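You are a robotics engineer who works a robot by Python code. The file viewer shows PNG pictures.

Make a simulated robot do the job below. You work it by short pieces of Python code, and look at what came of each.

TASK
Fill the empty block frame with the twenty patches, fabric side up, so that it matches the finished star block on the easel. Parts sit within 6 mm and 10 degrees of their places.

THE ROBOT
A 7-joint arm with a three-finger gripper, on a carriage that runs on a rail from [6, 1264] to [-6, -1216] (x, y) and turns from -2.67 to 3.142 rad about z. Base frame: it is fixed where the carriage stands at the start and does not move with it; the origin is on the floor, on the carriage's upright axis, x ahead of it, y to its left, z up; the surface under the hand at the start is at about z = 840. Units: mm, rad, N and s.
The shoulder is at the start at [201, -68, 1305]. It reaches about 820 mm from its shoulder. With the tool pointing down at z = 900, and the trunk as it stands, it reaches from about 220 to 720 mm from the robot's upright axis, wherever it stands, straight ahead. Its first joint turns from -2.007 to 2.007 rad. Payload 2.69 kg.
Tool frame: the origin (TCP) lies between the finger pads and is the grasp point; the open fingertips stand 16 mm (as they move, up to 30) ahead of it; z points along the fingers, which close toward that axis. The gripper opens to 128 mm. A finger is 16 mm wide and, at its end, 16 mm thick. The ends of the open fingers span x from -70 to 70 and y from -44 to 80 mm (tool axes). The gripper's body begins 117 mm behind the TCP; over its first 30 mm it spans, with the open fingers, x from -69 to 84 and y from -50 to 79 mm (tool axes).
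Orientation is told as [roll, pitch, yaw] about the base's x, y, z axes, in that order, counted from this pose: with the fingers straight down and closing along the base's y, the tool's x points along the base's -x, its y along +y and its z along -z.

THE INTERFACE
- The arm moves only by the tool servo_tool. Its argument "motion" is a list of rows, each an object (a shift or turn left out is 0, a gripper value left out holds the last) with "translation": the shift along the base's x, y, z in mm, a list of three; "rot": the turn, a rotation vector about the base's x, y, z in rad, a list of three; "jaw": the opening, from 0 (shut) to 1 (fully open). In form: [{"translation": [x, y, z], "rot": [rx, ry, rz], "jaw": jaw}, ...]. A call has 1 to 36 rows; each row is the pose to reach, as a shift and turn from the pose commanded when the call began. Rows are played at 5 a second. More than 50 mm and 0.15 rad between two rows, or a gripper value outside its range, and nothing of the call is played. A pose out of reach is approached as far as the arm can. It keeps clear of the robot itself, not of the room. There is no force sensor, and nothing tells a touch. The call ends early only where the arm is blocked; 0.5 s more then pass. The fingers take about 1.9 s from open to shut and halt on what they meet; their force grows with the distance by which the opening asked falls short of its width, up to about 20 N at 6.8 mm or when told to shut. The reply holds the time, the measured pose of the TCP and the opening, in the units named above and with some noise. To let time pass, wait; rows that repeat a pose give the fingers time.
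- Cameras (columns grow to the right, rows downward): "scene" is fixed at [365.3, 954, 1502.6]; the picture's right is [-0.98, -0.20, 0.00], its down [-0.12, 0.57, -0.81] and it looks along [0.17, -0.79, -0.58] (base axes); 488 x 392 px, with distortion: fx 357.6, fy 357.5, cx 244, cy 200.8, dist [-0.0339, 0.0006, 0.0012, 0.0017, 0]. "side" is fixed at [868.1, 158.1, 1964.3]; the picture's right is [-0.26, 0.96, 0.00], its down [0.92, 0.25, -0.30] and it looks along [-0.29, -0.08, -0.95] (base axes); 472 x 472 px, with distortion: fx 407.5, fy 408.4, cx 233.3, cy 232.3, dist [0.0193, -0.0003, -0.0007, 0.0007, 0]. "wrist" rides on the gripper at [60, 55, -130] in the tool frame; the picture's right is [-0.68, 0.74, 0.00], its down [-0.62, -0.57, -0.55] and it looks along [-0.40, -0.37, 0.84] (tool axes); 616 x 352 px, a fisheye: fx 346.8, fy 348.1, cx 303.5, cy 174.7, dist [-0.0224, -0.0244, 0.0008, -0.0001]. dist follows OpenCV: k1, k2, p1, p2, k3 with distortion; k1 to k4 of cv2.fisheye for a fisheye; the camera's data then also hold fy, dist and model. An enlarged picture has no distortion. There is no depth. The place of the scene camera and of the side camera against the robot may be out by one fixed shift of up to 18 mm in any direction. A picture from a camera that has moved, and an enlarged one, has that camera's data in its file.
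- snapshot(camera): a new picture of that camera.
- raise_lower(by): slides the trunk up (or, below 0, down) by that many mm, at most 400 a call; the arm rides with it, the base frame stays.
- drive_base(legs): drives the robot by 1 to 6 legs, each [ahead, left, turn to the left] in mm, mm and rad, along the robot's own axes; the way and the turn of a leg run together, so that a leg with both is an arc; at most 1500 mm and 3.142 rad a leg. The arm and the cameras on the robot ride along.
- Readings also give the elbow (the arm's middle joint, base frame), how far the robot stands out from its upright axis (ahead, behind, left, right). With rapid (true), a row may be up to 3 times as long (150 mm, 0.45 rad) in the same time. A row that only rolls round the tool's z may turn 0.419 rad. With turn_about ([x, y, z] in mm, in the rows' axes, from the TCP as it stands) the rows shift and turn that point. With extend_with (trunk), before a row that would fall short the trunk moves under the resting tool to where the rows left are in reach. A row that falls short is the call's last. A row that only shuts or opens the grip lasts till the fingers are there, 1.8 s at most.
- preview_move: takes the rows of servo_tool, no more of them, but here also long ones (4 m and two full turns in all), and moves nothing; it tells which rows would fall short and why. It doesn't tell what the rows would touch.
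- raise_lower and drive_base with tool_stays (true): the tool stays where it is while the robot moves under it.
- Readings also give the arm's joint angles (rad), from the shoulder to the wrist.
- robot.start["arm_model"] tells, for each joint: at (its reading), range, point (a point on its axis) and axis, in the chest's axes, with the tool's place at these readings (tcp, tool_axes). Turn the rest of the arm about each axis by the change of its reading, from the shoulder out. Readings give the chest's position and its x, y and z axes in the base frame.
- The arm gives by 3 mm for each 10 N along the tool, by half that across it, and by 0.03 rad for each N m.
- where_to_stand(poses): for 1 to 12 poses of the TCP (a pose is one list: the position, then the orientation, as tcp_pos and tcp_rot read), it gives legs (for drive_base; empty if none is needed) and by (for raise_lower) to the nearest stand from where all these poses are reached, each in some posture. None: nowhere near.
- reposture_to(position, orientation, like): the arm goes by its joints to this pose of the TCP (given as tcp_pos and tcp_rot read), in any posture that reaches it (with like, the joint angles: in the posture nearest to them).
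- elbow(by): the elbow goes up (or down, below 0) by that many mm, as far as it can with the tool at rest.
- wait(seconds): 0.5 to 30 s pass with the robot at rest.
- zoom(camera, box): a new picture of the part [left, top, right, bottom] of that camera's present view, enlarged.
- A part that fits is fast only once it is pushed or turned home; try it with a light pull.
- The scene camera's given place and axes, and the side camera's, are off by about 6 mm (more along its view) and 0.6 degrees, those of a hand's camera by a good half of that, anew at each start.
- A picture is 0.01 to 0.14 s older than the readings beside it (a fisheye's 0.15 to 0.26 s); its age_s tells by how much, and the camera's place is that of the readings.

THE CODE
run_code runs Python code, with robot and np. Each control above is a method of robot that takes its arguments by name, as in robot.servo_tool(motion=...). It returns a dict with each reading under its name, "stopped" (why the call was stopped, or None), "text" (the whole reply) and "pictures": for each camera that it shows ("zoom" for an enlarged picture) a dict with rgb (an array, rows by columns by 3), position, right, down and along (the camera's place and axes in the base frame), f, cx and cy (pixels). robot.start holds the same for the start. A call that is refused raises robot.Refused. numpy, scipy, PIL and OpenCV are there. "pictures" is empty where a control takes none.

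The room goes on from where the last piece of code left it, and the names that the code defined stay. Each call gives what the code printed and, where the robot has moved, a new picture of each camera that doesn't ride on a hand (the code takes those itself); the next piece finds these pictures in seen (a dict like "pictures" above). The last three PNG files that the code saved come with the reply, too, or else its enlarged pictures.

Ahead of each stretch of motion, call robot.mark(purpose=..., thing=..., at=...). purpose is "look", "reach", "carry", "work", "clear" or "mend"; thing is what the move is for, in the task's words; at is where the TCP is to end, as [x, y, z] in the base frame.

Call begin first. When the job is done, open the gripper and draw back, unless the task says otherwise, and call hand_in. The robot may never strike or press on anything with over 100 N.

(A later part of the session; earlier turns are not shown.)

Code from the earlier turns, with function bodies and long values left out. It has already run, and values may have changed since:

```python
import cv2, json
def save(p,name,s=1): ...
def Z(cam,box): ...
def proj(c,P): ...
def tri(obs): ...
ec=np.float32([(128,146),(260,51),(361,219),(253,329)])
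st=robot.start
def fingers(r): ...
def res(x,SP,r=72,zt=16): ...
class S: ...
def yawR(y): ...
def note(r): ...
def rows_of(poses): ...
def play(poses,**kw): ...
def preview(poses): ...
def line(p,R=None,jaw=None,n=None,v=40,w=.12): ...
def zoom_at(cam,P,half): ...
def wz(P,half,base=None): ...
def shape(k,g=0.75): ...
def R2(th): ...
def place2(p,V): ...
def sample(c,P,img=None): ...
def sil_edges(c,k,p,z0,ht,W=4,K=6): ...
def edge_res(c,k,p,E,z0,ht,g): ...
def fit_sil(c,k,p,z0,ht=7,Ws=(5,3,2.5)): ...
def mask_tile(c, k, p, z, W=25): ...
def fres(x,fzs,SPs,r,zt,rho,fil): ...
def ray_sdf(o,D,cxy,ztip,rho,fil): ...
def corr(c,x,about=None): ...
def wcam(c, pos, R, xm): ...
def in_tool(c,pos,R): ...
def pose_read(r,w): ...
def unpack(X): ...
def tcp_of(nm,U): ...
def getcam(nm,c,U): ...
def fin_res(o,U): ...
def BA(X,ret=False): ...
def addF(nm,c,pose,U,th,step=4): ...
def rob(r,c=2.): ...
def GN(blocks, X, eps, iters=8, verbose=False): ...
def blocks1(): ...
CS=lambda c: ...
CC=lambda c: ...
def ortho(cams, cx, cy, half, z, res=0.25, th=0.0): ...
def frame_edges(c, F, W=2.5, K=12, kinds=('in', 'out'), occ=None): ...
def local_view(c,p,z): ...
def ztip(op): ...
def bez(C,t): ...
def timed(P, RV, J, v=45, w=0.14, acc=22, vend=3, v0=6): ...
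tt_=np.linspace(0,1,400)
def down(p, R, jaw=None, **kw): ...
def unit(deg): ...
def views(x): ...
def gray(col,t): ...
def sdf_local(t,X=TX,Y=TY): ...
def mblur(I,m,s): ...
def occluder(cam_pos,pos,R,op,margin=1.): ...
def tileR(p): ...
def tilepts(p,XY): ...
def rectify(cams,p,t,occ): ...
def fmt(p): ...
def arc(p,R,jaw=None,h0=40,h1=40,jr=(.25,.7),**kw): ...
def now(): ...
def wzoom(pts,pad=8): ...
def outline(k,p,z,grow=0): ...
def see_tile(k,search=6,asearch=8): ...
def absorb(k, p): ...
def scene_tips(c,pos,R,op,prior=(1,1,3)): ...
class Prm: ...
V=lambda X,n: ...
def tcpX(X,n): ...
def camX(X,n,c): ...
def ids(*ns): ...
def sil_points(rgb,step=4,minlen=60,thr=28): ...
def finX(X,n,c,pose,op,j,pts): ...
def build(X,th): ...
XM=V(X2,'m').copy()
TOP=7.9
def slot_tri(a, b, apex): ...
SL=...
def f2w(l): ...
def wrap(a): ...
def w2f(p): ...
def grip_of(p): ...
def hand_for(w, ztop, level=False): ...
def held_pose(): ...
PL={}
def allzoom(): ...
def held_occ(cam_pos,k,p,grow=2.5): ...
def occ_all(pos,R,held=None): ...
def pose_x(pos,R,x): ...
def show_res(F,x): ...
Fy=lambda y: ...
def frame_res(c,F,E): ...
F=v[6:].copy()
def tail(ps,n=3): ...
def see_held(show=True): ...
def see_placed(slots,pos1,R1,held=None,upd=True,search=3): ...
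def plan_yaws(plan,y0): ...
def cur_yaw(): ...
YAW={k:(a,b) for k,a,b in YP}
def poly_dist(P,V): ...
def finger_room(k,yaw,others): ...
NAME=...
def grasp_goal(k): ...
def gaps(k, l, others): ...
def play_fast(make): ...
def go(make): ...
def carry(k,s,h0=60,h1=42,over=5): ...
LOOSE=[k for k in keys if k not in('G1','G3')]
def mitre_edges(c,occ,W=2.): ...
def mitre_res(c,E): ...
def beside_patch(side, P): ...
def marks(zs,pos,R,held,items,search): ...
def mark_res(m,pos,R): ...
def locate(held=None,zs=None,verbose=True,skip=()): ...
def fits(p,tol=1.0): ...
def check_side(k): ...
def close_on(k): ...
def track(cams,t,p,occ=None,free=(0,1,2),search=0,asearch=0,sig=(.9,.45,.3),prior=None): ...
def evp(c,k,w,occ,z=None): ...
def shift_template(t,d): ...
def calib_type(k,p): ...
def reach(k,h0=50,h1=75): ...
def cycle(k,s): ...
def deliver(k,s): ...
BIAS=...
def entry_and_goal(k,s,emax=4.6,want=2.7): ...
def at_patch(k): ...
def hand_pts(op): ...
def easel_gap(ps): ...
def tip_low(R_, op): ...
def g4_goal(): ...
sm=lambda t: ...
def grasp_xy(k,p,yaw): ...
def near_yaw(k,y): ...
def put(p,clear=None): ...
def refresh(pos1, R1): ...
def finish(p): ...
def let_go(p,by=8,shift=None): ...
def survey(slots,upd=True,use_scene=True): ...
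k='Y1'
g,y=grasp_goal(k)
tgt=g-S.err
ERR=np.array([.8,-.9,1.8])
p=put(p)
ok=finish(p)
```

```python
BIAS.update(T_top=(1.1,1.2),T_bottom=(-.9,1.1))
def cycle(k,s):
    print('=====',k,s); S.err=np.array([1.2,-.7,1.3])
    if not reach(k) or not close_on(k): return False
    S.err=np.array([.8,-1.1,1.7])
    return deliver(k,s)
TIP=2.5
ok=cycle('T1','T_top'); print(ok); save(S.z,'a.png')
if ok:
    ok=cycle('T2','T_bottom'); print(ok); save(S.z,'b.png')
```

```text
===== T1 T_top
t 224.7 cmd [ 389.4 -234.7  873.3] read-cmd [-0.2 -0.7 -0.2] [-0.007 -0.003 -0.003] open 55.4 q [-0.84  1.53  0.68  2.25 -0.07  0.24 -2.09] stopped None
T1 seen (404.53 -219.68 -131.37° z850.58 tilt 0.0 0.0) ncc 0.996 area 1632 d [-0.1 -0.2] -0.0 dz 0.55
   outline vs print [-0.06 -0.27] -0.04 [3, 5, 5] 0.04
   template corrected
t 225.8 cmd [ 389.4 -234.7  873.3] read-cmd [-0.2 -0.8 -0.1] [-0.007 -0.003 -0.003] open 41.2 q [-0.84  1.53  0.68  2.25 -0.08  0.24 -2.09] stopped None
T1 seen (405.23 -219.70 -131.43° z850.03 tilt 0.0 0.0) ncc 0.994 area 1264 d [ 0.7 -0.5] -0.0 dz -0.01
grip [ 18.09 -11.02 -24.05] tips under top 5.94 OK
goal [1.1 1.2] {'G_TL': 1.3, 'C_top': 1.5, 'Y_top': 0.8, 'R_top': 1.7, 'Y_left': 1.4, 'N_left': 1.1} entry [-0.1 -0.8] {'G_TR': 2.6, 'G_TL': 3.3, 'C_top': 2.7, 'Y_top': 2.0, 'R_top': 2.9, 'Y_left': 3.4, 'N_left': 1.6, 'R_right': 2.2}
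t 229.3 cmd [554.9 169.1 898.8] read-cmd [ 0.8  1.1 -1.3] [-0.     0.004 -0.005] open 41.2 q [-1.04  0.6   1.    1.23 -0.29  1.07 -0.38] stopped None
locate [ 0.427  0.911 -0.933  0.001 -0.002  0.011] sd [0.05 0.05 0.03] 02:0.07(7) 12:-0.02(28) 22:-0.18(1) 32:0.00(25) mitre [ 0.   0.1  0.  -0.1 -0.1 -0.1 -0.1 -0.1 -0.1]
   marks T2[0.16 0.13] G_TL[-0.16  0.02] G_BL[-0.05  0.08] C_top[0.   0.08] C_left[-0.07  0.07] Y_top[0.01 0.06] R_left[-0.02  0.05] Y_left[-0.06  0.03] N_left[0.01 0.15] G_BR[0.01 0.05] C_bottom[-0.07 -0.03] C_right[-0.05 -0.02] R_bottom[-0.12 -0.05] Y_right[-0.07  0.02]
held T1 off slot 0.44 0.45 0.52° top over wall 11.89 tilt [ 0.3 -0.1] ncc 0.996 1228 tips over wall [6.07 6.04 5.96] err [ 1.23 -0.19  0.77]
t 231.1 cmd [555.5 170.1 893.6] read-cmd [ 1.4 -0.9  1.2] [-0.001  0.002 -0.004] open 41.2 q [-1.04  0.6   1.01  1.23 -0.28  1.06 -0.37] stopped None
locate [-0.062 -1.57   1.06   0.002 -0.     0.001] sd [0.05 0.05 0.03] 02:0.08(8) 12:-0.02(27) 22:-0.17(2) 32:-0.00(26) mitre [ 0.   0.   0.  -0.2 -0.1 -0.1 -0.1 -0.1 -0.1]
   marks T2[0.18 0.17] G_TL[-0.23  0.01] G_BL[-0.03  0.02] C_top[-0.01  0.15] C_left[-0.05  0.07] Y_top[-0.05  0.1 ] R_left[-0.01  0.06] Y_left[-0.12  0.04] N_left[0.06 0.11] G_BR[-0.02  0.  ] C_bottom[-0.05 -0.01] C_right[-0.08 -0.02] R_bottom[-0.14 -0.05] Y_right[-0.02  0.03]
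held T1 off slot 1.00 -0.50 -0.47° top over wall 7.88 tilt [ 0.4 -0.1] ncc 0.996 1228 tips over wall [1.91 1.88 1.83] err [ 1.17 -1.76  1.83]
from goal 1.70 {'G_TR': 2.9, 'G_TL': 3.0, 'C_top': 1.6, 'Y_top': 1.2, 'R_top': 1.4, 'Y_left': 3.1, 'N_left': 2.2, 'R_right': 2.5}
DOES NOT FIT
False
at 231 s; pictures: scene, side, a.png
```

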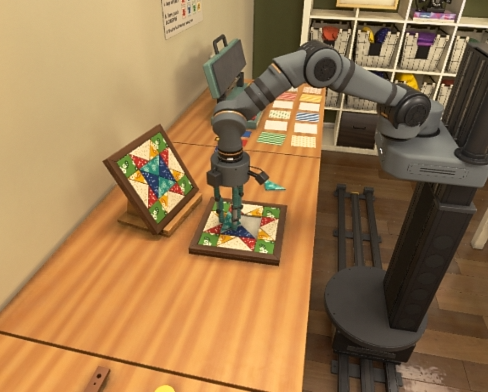

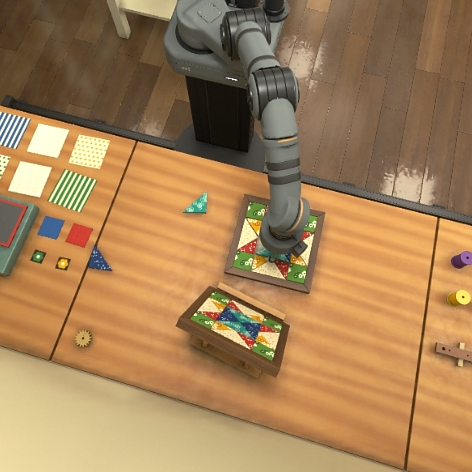

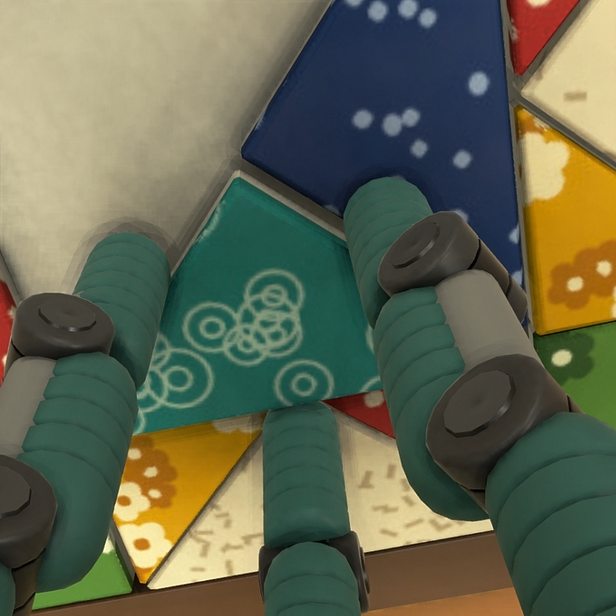

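```python
p=S.p
hg,hR=hand_for(f2w(SL['T_top']+[1.0,.8,-.002]),p[3]-1.1); a=S.pos.copy()
play(tail([(a+(hg-a)*f,hR,S.jaw) for f in([0,0,1],[.6,.6,1],[1,1,1])]))
p=see_held(); ok=finish(p); print(ok); save(S.z,'a.png')
if ok:
    ok=cycle('T2','T_bottom'); print(ok); save(S.z,'b.png')
```

```text
t 232.4 cmd [555.5 171.2 892.5] read-cmd [ 0.6 -1.4  0.1] [-0.002  0.001 -0.002] open 41.2 q [-1.04  0.6   1.01  1.23 -0.28  1.06 -0.37] stopped None
locate [-0.194 -0.145 -0.426  0.002  0.     0.002] sd [0.05 0.05 0.03] 02:0.08(7) 12:-0.01(29) 22:-0.18(1) 32:0.00(26) mitre [ 0.   0.1  0.  -0.1 -0.1 -0.1 -0.1 -0.1 -0.1]
   marks T2[0.17 0.11] G_TL[-0.2   0.02] G_BL[-0.04  0.05] C_top[0.01 0.1 ] C_left[-0.07  0.07] Y_top[-0.02  0.06] R_left[-0.02  0.06] Y_left[-0.08  0.04] N_left[0.03 0.15] G_BR[-0.    0.03] C_bottom[-0.06 -0.02] C_right[-0.05 -0.01] R_bottom[-0.13 -0.05] Y_right[-0.05  0.03]
held T1 off slot 0.80 0.67 0.03° top over wall 6.24 tilt [ 0.4 -0.1] ncc 0.996 1228 tips over wall [0.38 0.36 0.31] err [ 0.97 -1.9   1.4 ]
from goal 0.60 {'G_TL': 1.8, 'C_top': 1.8, 'Y_top': 1.1, 'R_top': 2.0, 'Y_left': 1.9, 'N_left': 1.2, 'R_right': 3.6}
t 233.2 cmd [555.5 171.2 892.5] read-cmd [ 0.6 -1.5  0.2] [-0.002  0.001 -0.002] open 48.6 q [-1.04  0.6   1.01  1.23 -0.28  1.06 -0.37] stopped None
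   G_TL off slot 0.00 0.26 0.77° ncc 0.998 165 | free: dz -0.28 tilt [-0.3 -0. ] 0.998
   C_top off slot 0.87 0.20 0.10° ncc 0.99 673 | free: dz 0.21 tilt [-0.1  0. ] 0.99
   Y_top off slot 0.55 0.99 -0.32° ncc 0.995 691 | free: dz 0.22 tilt [-0.1  0.1] 0.995
   R_top not seen 0 0
   Y_left off slot 0.61 0.13 0.10° ncc 0.997 415 | free: dz 0.58 tilt [-0.2  0. ] 0.997
   N_left off slot 0.02 -0.07 -0.19° ncc 0.997 1252 | free: dz 0.46 tilt [0.2 0.2] 0.997
   T_top off slot 0.99 0.79 -0.23° ncc 0.996 1453 | free: dz 0.12 tilt [-0.   0.1] 0.996
   gaps {'G_TL': 1.7, 'C_top': 1.7, 'Y_top': 1.1, 'R_top': 1.6, 'Y_left': 1.9, 'N_left': 1.6, 'R_right': 3.8}
True
===== T2 T_bottom
t 235.9 cmd [476.4 -71.9 873.3] read-cmd [ 0.5 -1.6 -1.6] [0.    0.004 0.004] open 55.8 q [-1.1   1.23  0.75  1.96 -0.13  0.5  -0.75] stopped None
T2 seen (466.54 -90.67 58.76° z851.06 tilt 0.0 0.0) ncc 0.995 area 1849 d [-0.1  0.1] -0.0 dz 1.02
   outline vs print [0.07 0.06] 0.04 [6, 6, 6] 0.11
t 237.0 cmd [476.4 -71.9 873.3] read-cmd [ 0.5 -1.6 -1.6] [0.    0.004 0.004] open 41.1 q [-1.1   1.23  0.75  1.96 -0.13  0.5  -0.75] stopped None
T2 seen (466.18 -90.90 58.41° z850.11 tilt 0.0 0.0) ncc 0.994 area 1675 d [-0.4 -0.1] -0.4 dz 0.08
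grip [-18.76 -10.44 -23.5 ] tips under top 6.50 OK
goal [-0.9  1.1] {'G_BL': 1.8, 'R_left': 2.3, 'Y_bottom': 0.6, 'N_left': 1.2, 'G_BR': 3.6, 'C_bottom': 1.5, 'R_bottom': 1.4, 'Y_right': 4.0, 'T_top': 2.9} entry [ 0.5 -0.9] {'G_BL': 3.8, 'Y_bottom': 2.0, 'N_left': 1.6, 'G_BR': 2.5, 'C_bottom': 2.9, 'R_bottom': 2.8, 'Y_right': 2.0, 'T_top': 3.2}
t 239.7 cmd [498.2 166.7 898.3] read-cmd [ 0.2 -0.6 -0.5] [-0.002  0.003  0.002] open 41.6 q [-1.29  0.87  0.9   1.44 -0.25  0.94  0.68] stopped None
locate [-0.219 -0.897 -0.532  0.002 -0.001 -0.   ] sd [0.06 0.05 0.05] 02:0.01(29) 12:-0.00(15) 22:-0.02(30) 32:0.09(6) mitre []
   marks G_TL[-0.08  0.08] G_BL[-0.07 -0.05] C_top[-0.16  0.02] C_left[0.01 0.13] R_top[-0.07  0.12] R_left[0.03 0.04] Y_left[-0.04 -0.03] Y_bottom[0.05 0.11] N_left[ 0.02 -0.07] C_bottom[-0.07 -0.01] C_right[-0.03 -0.07] Y_right[-0.02 -0.03] T_top[-0.06  0.01]
held T2 off slot 0.17 -1.79 -0.22° top over wall 12.46 tilt [-0.1  0.2] ncc 0.995 1649 tips over wall [5.86 5.92 5.82] err [ 0.58 -2.    1.17]
t 241.6 cmd [497.  169.7 892.6] read-cmd [-0.2 -2.2 -0. ] [ 0.     0.002 -0.002] open 41.6 q [-1.3   0.87  0.91  1.44 -0.24  0.92  0.69] stopped None
locate [ 0.096 -0.408  0.179 -0.    -0.001  0.   ] sd [0.05 0.04 0.05] 02:0.03(29) 12:-0.01(15) 22:-0.01(33) 32:0.08(6) mitre []
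   marks G_TL[-0.08  0.07] G_BL[-0.02 -0.02] C_top[-0.17 -0.  ] C_left[0.   0.13] R_top[-0.08  0.11] R_left[0.04 0.05] Y_left[-0.05 -0.04] Y_bottom[0.05 0.08] N_left[ 0.02 -0.06] C_bottom[-0.08 -0.04] C_right[-0.02 -0.05] Y_right[ 0.   -0.03] T_top[-0.07  0.01]
held T2 off slot -0.81 0.73 -0.21° top over wall 6.86 tilt [-0.1  0.2] ncc 0.995 1651 tips over wall [0.38 0.43 0.38] err [ 0.68 -2.41  1.35]
from goal 0.38 {'G_BL': 2.1, 'R_left': 2.5, 'Y_bottom': 0.7, 'N_left': 1.5, 'G_BR': 3.3, 'C_bottom': 1.6, 'R_bottom': 1.3, 'Y_right': 3.6, 'T_top': 3.1}
t 242.8 cmd [497.  169.7 892.6] read-cmd [-0.2 -2.2 -0. ] [ 0.     0.002 -0.002] open 49.6 q [-1.3   0.87  0.91  1.44 -0.24  0.92  0.69] stopped None
   G_BL off slot -0.48 0.51 -0.38° ncc 0.997 1393 | free: dz 0.49 tilt [-0.9 -0.8] 0.998
   R_left off slot 0.45 0.51 -0.97° ncc 0.999 723 | free: dz 0.13 tilt [ 0.2 -0.2] 0.999
   Y_bottom off slot -0.35 -0.23 1.16° ncc 0.994 798 | free: dz 0.36 tilt [-0.  -0.4] 0.995
   N_left off slot 0.04 -0.15 -0.18° ncc 0.995 761 | free: dz 0.40 tilt [-0.5  0.2] 0.996
   C_bottom off slot -0.73 -0.25 0.06° ncc 0.989 1101 | free: dz 0.30 tilt [-0.   0.2] 0.989
   R_bottom not seen 0 0
   T_bottom off slot -0.77 0.15 0.44° ncc 0.996 1838 | free: dz 0.17 tilt [0.  0.1] 0.996
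   gaps {'G_BL': 2.7, 'R_left': 3.3, 'Y_bottom': 0.6, 'N_left': 1.5, 'G_BR': 2.7, 'C_bottom': 1.8, 'R_bottom': 1.6, 'Y_right': 3.0, 'T_top': 3.1}
True
at 243 s; pictures: scene, side, a.png, b.png
```

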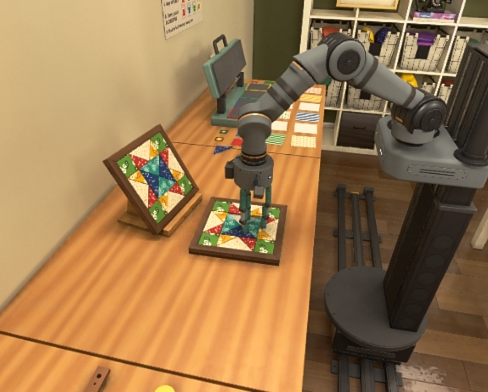

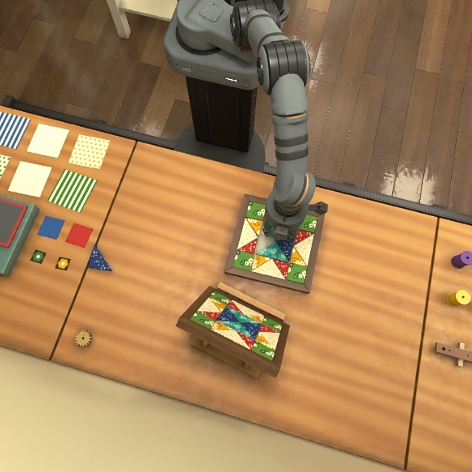

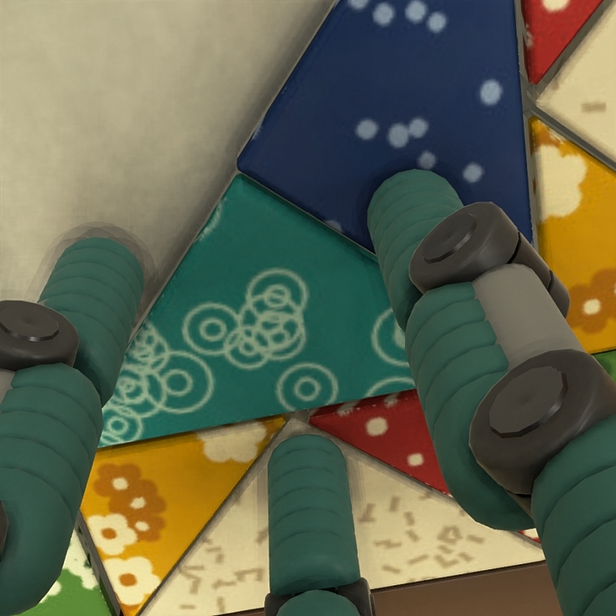

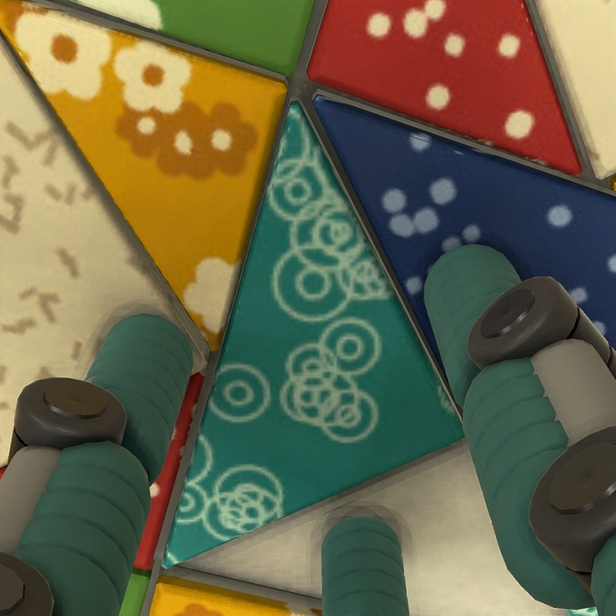

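```python
k='N1'; S.err=np.array([1.2,-.7,1.1]); TIP=2.6
ok=reach(k) and close_on(k); save(S.z,'a.png')
zs_=CS(zoom_at('side',[F[0]-2,F[1]+19,F[5]],46)); D={}
for s in PL:
    p_,i=track([zs_],s[0],[*PL[s],F[6]+TOP],search=3,asearch=2,sig=(.8,.5))
    if i['ncc']>.97: D[s]=p_[:3]-PL[s]
off=np.median(list(D.values()),0); print(len(D),off,{s:(d-off)[:2].round(1).tolist() for s,d in D.items() if np.linalg.norm((d-off)[:2])>.2})
for s,d in D.items():
    if np.linalg.norm((d-off)[:2])>.2: PL[s]=PL[s]+d-off
from scipy.optimize import minimize
near=['T_top','T_bottom','R_right','Y_right','C_right']
sol=minimize(lambda d:np.log(sum(np.exp(-4*v) for o,v in gaps('N',SL['N_right']+d*[1,1,.02],near).items() if o in near)),[0,.3,0],method='Nelder-Mead',options=dict(initial_simplex=[[0,0,0],[.5,0,0],[0,.5,0],[0,0,.5]]))
LAST=SL['N_right']+sol.x*[1,1,.02]; print(sol.x,{o:round(float(v),2) for o,v in gaps('N',LAST,list(PL)).items() if v<4})
def entry_and_goal(k,s): return LAST,LAST
if ok:
    S.err=np.array([.9,-1.4,1.4]); p=carry(k,'N_right',over=4.5); S.yaw=YAW[k][1]; save(S.z,'b.png',1.2)
```

```text
t 246.7 cmd [ 712.1 -301.3  873.6] read-cmd [ 1.3 -1.1 -0. ] [0.002 0.003 0.   ] open 56.1 q [-0.08  0.38  1.34  0.57 -0.42  1.46  0.48] stopped None
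N1 seen (697.32 -289.11 -38.39° z849.29 tilt 0.0 0.0) ncc 0.994 area 1849 d [ 0.7 -0.3] -0.0 dz -0.75
   outline vs print [-0.28 -0.09] 0.11 [6, 6, 6] 0.1
t 247.9 cmd [ 712.6 -301.5  873.1] read-cmd [ 0.8 -1.2 -0.8] [ 0.005  0.002 -0.002] open 41.2 q [-0.08  0.38  1.34  0.57 -0.42  1.45  0.49] stopped None
N1 seen (696.35 -288.86 -37.50° z850.62 tilt 0.0 0.0) ncc 0.991 area 1699 d [-0.3 -0. ] 0.9 dz 0.59
grip [-18.34 -10.74 -24.29] tips under top 5.70 OK
19 [-0.098  0.314 -0.001] {}
[ 0.702  0.757 -0.2  ] {'G_TR': 2.93, 'Y_top': 2.27, 'N_left': 1.57, 'G_BR': 3.74, 'C_right': 3.36, 'R_right': 2.47, 'Y_right': 1.65, 'T_top': 1.73, 'T_bottom': 1.73}
t 252.4 cmd [527.8 141.  898.9] read-cmd [ 0.2 -1.5 -1.2] [-0.005  0.002 -0.008] open 41.2 q [-0.94  0.5   0.86  1.56 -0.22  0.84 -0.81] stopped None
locate [ 0.669 -0.659 -1.546  0.002  0.001  0.005] sd [0.05 0.06 0.06] 02:0.08(6) 12:-0.00(29) 22:-0.03(14) 32:0.01(26) mitre []
   marks G_BL[-0.09  0.03] C_top[-0.1  -0.08] C_left[-0.12  0.03] Y_top[ 0.03 -0.03] R_left[-0.1  -0.04] Y_bottom[-0.08  0.03] N_left[-0.11 -0.05] G_BR[-0.02  0.05] C_bottom[0.02 0.01] C_right[-0.02 -0.02] R_bottom[-0.07 -0.04] Y_right[-0.02  0.01] T_bottom[0.02 0.06]
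held N1 off slot 1.25 -0.02 -0.21° top over wall 11.00 tilt [0.  0.3] ncc 0.993 1655 tips over wall [5.17 5.24 5.04] err [ 1.57 -2.06 -0.15]
at 252 s; pictures: scene, side, a.png, b.png
```

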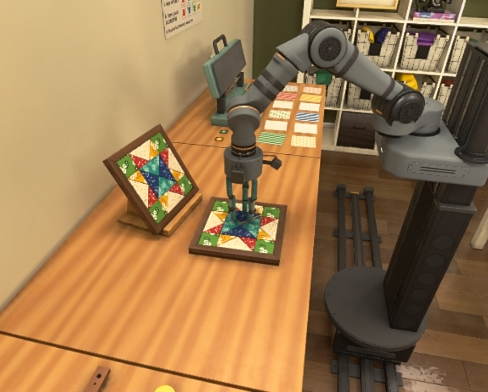

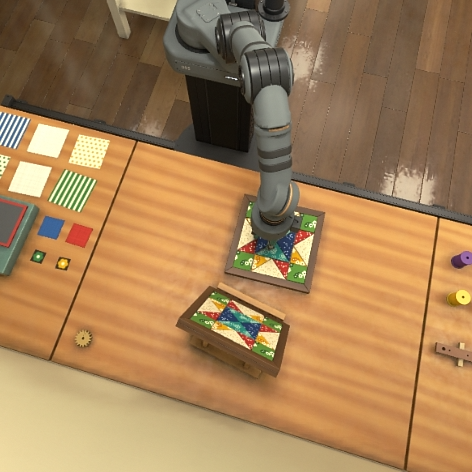

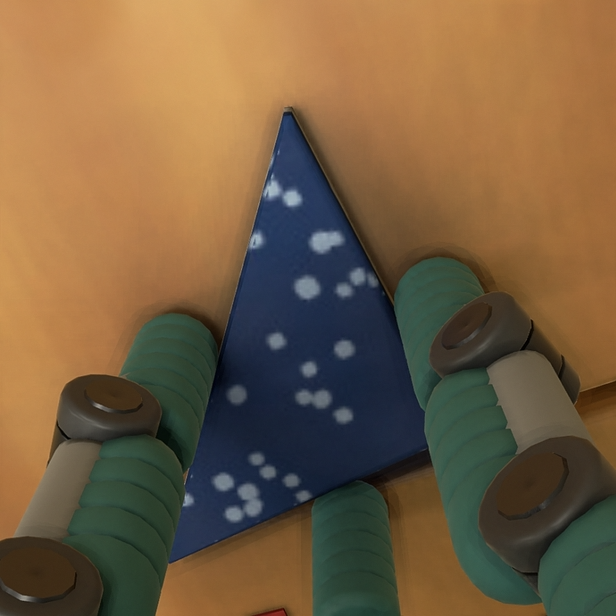

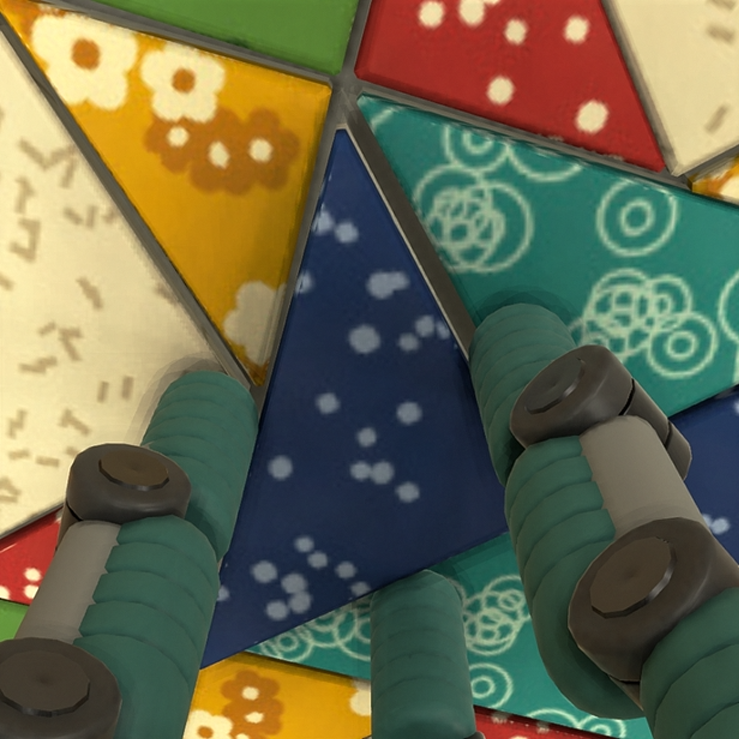

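```python
S.goal=LAST; zt=p[3]-(S.tips.min()-(F[6]+TOP)-.6)
S.err=.7*S.err+.3*np.array([.9,-1.6,1.2])
he,hR=hand_for(f2w(LAST),zt); dz=S.pos[2]-he[2]; z=np.array([0,0,1.])
play(tail([(he+z*dz*.8,hR,S.jaw),(he+z*dz*.35,hR,S.jaw),(he,hR,S.jaw)]))
p=see_held(); S.p=p; g=gaps('N',w2f(p),list(PL)); print({o:round(float(v),1) for o,v in g.items() if v<4})
if p[3]-F[5]<7.5 and min(g.values())>.4 and abs(np.degrees(p[4:])).max()<2: print(let_go(p))
save(wzoom(outline('N',p[:3],p[3],15)),'a.png',1.3)
```

```text
t 253.7 cmd [527.4 141.6 894.1] read-cmd [ 0.9 -0.7 -1.2] [-0.005  0.002 -0.008] open 41.2 q [-0.94  0.5   0.87  1.56 -0.22  0.83 -0.81] stopped None
locate [0.061 0.097 0.181 0.002 0.002 0.004] sd [0.05 0.05 0.05] 02:0.05(5) 12:-0.01(29) 22:-0.04(14) 32:0.01(24) mitre []
   marks G_BL[-0.11 -0.01] C_top[-0.1  -0.01] C_left[-0.09  0.03] Y_top[-0.01  0.02] R_left[-0.11 -0.04] Y_bottom[-0.07 -0.01] N_left[-0.12 -0.03] G_BR[0.02 0.02] C_bottom[ 0.01 -0.02] C_right[-0.01 -0.06] R_bottom[-0.1  -0.04] Y_right[0.02 0.02] T_bottom[0.02 0.06]
held N1 off slot 0.68 0.86 -0.28° top over wall 6.92 tilt [0.  0.3] ncc 0.993 1655 tips over wall [1.   1.05 0.84] err [ 1.43 -1.83  0.44]
{'G_TR': 3.0, 'Y_top': 2.3, 'N_left': 1.5, 'G_BR': 3.7, 'C_right': 3.5, 'R_right': 2.5, 'Y_right': 1.8, 'T_top': 1.6, 'T_bottom': 1.6}
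t 254.5 cmd [527.4 141.6 894.1] read-cmd [ 0.9 -0.7 -1.2] [-0.005  0.002 -0.008] open 49.0 q [-0.94  0.5   0.87  1.56 -0.22  0.83 -0.81] stopped None
   Y_top off slot 0.59 1.01 -0.36° ncc 0.997 753 | free: dz 0.20 tilt [-0.1  0.1] 0.997
   N_left off slot -0.00 -0.07 -0.24° ncc 0.999 259 | free: dz 0.19 tilt [-0.1 -0. ] 0.999
   Y_right off slot 0.63 0.26 1.23° ncc 0.995 798 | free: dz 0.34 tilt [ 0.5 -0. ] 0.995
   T_top off slot 0.97 0.77 -0.24° ncc 0.995 698 | free: dz 0.09 tilt [0.1 0.1] 0.995
   T_bottom off slot -0.74 0.20 0.47° ncc 0.995 957 | free: dz 0.19 tilt [0.  0.2] 0.996
   N_right off slot 0.83 0.71 -0.56° ncc 0.994 1832 | free: dz 0.67 tilt [0.  0.3] 0.994
   gaps {'G_TR': 2.6, 'Y_top': 2.2, 'N_left': 1.9, 'G_BR': 3.9, 'C_right': 3.3, 'R_right': 2.1, 'Y_right': 1.5, 'T_top': 1.5, 'T_bottom': 1.7}
True
at 255 s; pictures: scene, side, a.png
```

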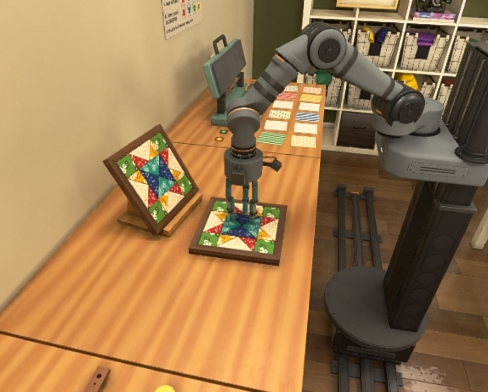

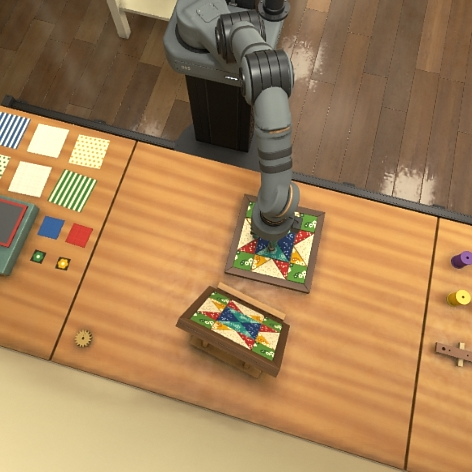

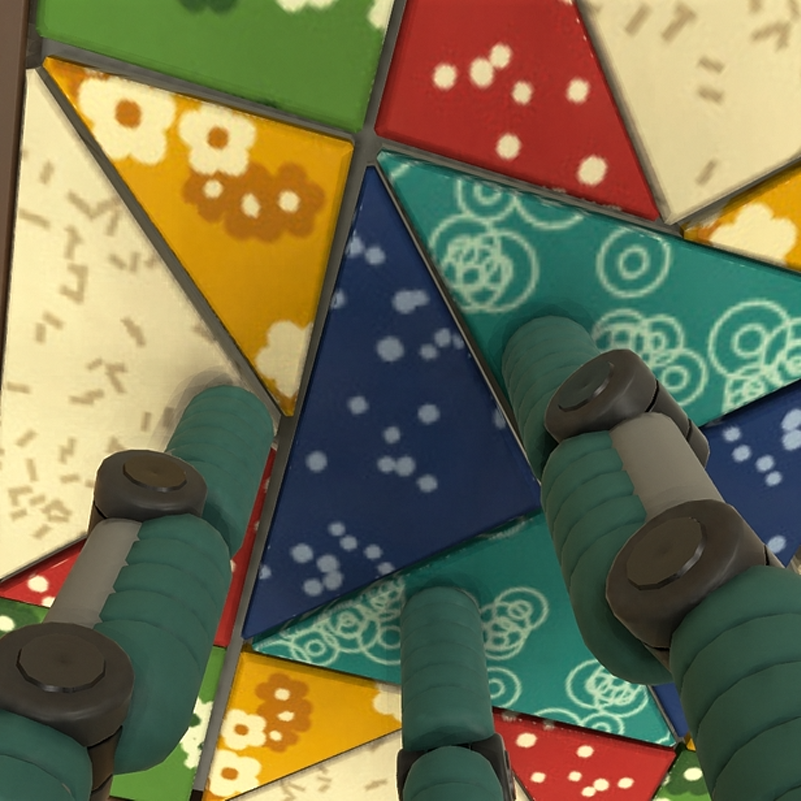

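```python
end=np.array([490.,-90,1040]); a=S.pos.copy()
P=bez([a,a+[0,0,50],a+[0,0,110],end+[10,70,0],end],tt_)
ps=timed(P,np.zeros((400,3)),S.jaw+(1-S.jaw)*np.clip((tt_-.15)/.8,0,1),v=40,acc=16); pv=preview(ps); print(pv)
robot.mark(purpose='clear',thing='finished block',at=[float(v) for v in end])
if 'every row is in reach' in pv: play(ps)
o=survey(sorted(PL),upd=False)
A=ortho([CS(zoom_at('side',[F[0]-2,F[1]+19,F[5]],58))],F[0],F[1],110,F[5],.4,F[2])
ez=Z('scene',[95,115,215,245])
Bm=cv2.warpPerspective(ez['rgb'],cv2.getPerspectiveTransform(ec,np.float32([(25,25),(525,25),(525,525),(25,525)])),(550,550),flags=cv2.INTER_CUBIC)
save(np.hstack([A,Bm]),'a.png',1.3)
save(Z('scene',[180,190,300,275]),'b.png',2.2)
now_s=robot.snapshot(camera='side')['pictures']['side']['rgb']
save(np.hstack([st['pictures']['side']['rgb'],now_s]),'c.png',1.6)
```

```text
every row is in reach
t 257.1 cmd [ 490.  -90. 1040.] read-cmd [-0.1 -2.2 -2.4] [-0.002 -0.001 -0.005] open 127.6 q [-0.65  0.72  0.25  2.01 -0.28  1.03 -1.38] stopped None
C_bottom  -0.71  0.17 -0.01° ncc 0.998  vs map [0.01 0.41]  height 0.18 (ncc 0.99)
C_left     0.79  0.68 -0.46° ncc 0.999  vs map [0.01 0.31]  height 0.13 (ncc 1.00)
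C_right    1.04 -0.45 -0.03° ncc 0.999  vs map [-0.16  0.33]  height 0.18 (ncc 0.99)
C_top      0.70  0.40  0.07° ncc 0.999  vs map [-0.18  0.19]  height 0.16 (ncc 0.99)
G_BL      -0.46  0.82 -0.44° ncc 0.999  vs map [0.   0.31]  height 0.15 (ncc 1.00)
G_BR      -0.51  0.37  0.13° ncc 0.998  vs map [-0.12  0.4 ]  height 0.21 (ncc 0.99)
G_TL      -0.25  0.26  0.29° ncc 0.999  vs map [-0.11  0.22]  height 0.13 (ncc 1.00)
G_TR       0.62 -0.49 -0.04° ncc 0.999  vs map [-0.17  0.35]  height 0.19 (ncc 0.99)
N_left    -0.01  0.14 -0.24° ncc 0.999  vs map [-0.06  0.29]  height 0.15 (ncc 1.00)
N_right    0.70  1.01 -0.60° ncc 1.000  vs map [-0.14  0.3 ]  height 0.19 (ncc 0.99)
R_bottom  -1.03  1.05  0.06° ncc 0.999  vs map [-0.18  0.33]  height 0.18 (ncc 0.99)
R_left     0.44  0.79 -0.99° ncc 0.999  vs map [-0.02  0.28]  height 0.13 (ncc 0.99)
R_right    1.49 -0.17  0.20° ncc 1.000  vs map [-0.12  0.32]  height 0.19 (ncc 0.98)
R_top      1.49  0.81  0.65° ncc 1.000  vs map [-0.1   0.31]  height 0.15 (ncc 0.99)
T_bottom  -0.79  0.53  0.41° ncc 0.999  vs map [-0.06  0.33]  height 0.18 (ncc 0.98)
T_top      0.90  1.02 -0.28° ncc 0.999  vs map [-0.07  0.25]  height 0.16 (ncc 0.98)
Y_bottom  -0.39  0.14  1.06° ncc 0.998  vs map [-0.05  0.37]  height 0.17 (ncc 0.99)
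Y_left     0.58  0.30 -0.01° ncc 0.999  vs map [-0.04  0.18]  height 0.12 (ncc 0.99)
Y_right    0.47  0.56  1.11° ncc 0.999  vs map [-0.16  0.3 ]  height 0.21 (ncc 0.98)
Y_top      0.45  1.24 -0.43° ncc 0.999  vs map [-0.14  0.22]  height 0.16 (ncc 0.99)
at 257 s; pictures: scene, side, a.png, b.png, c.png
```

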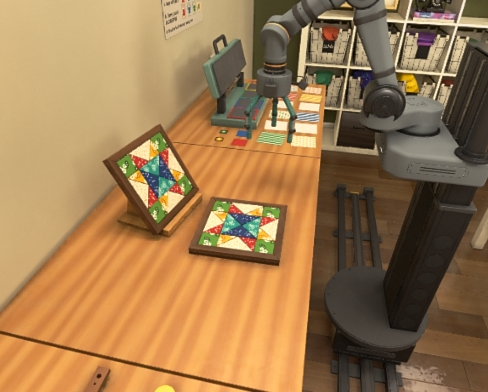

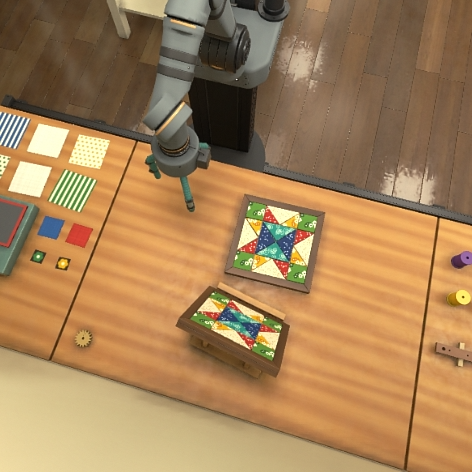

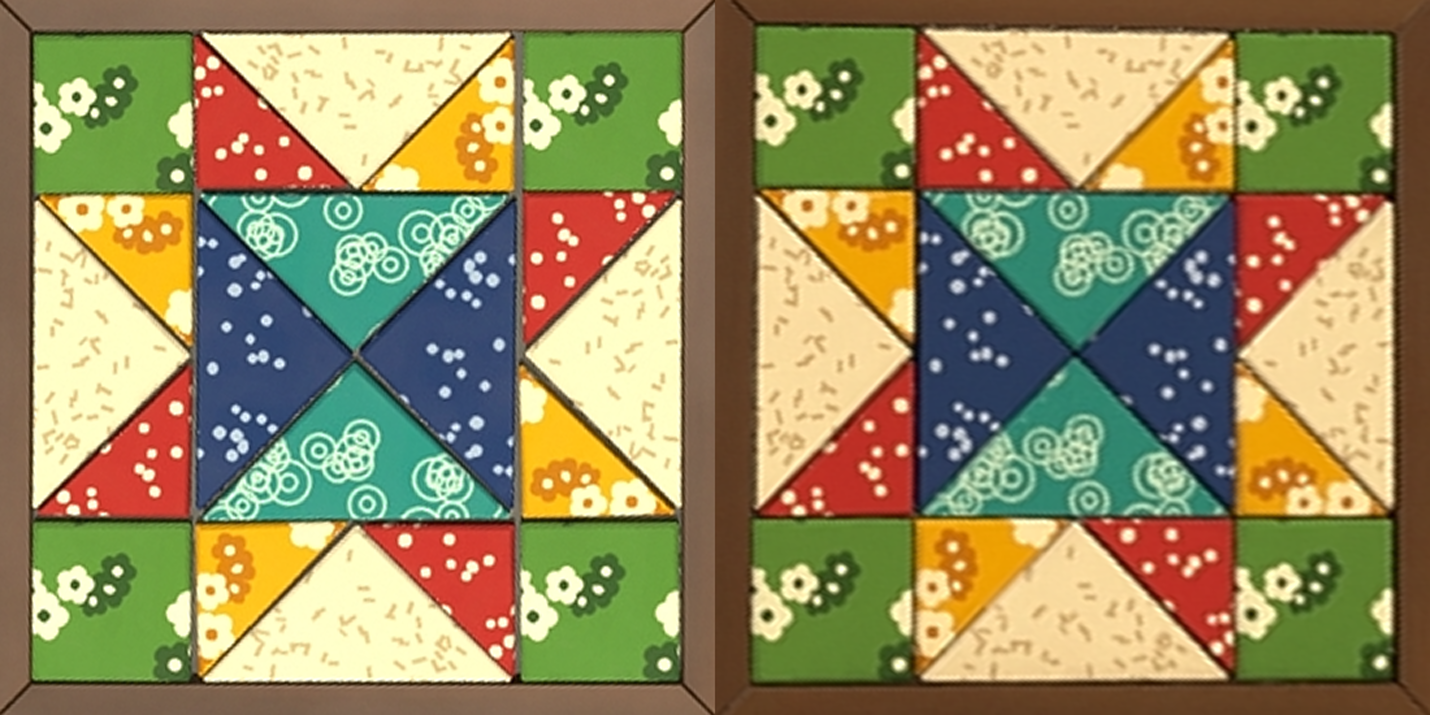

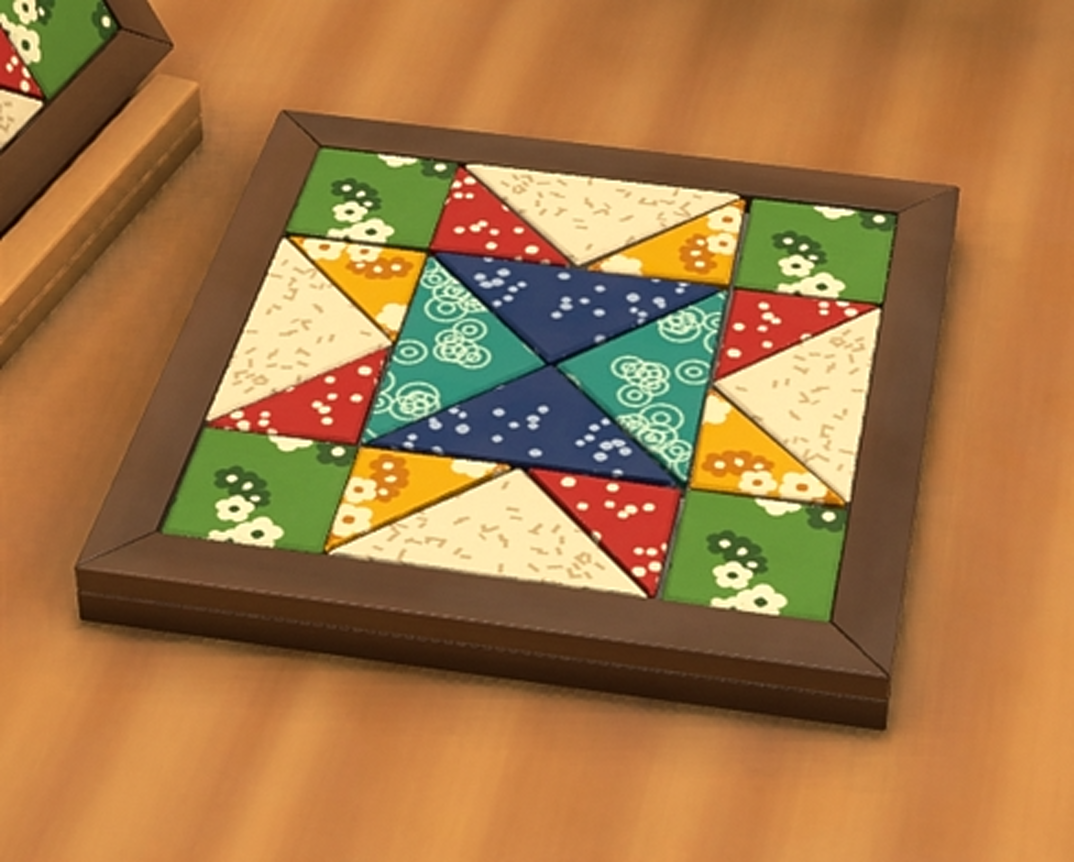

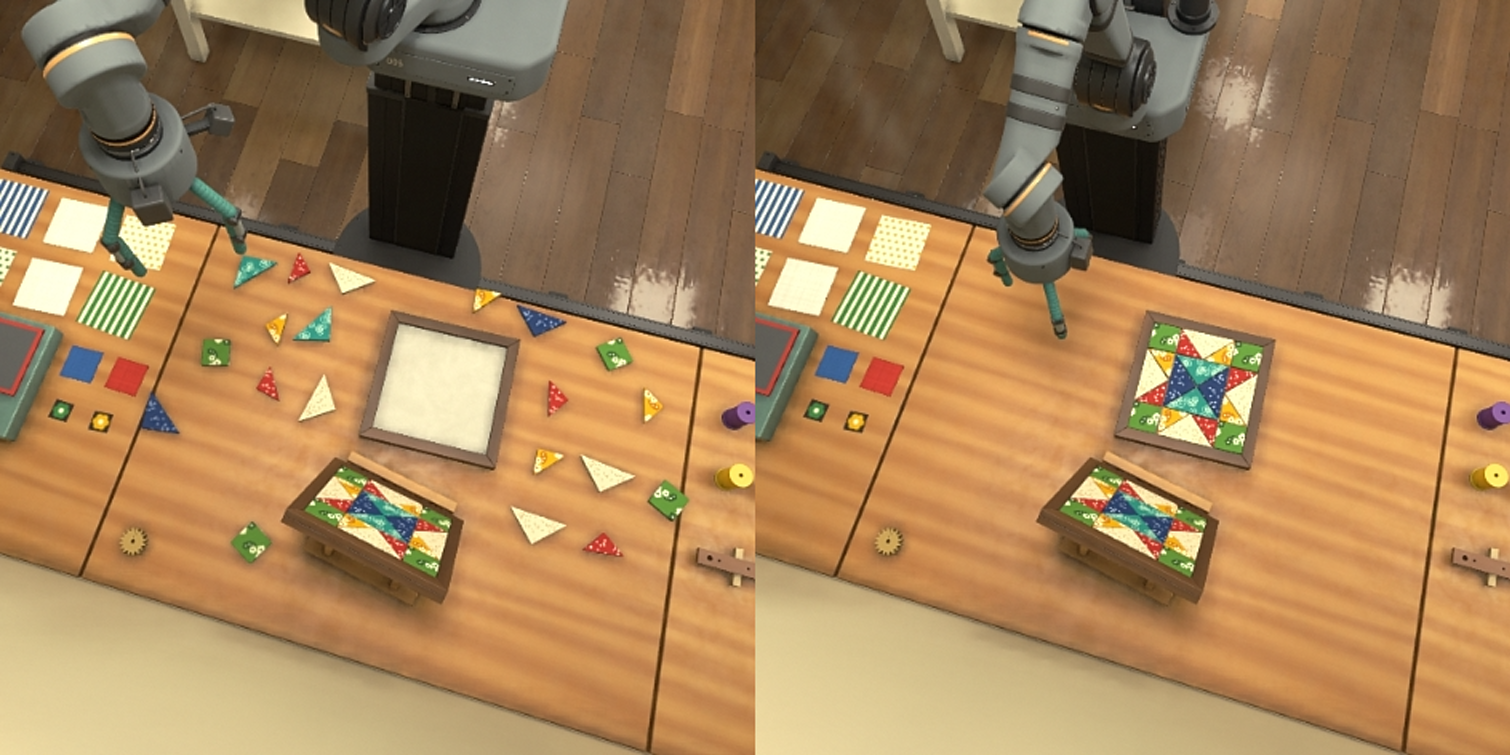

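Request:
hand_in()

```text
Handed in.
```

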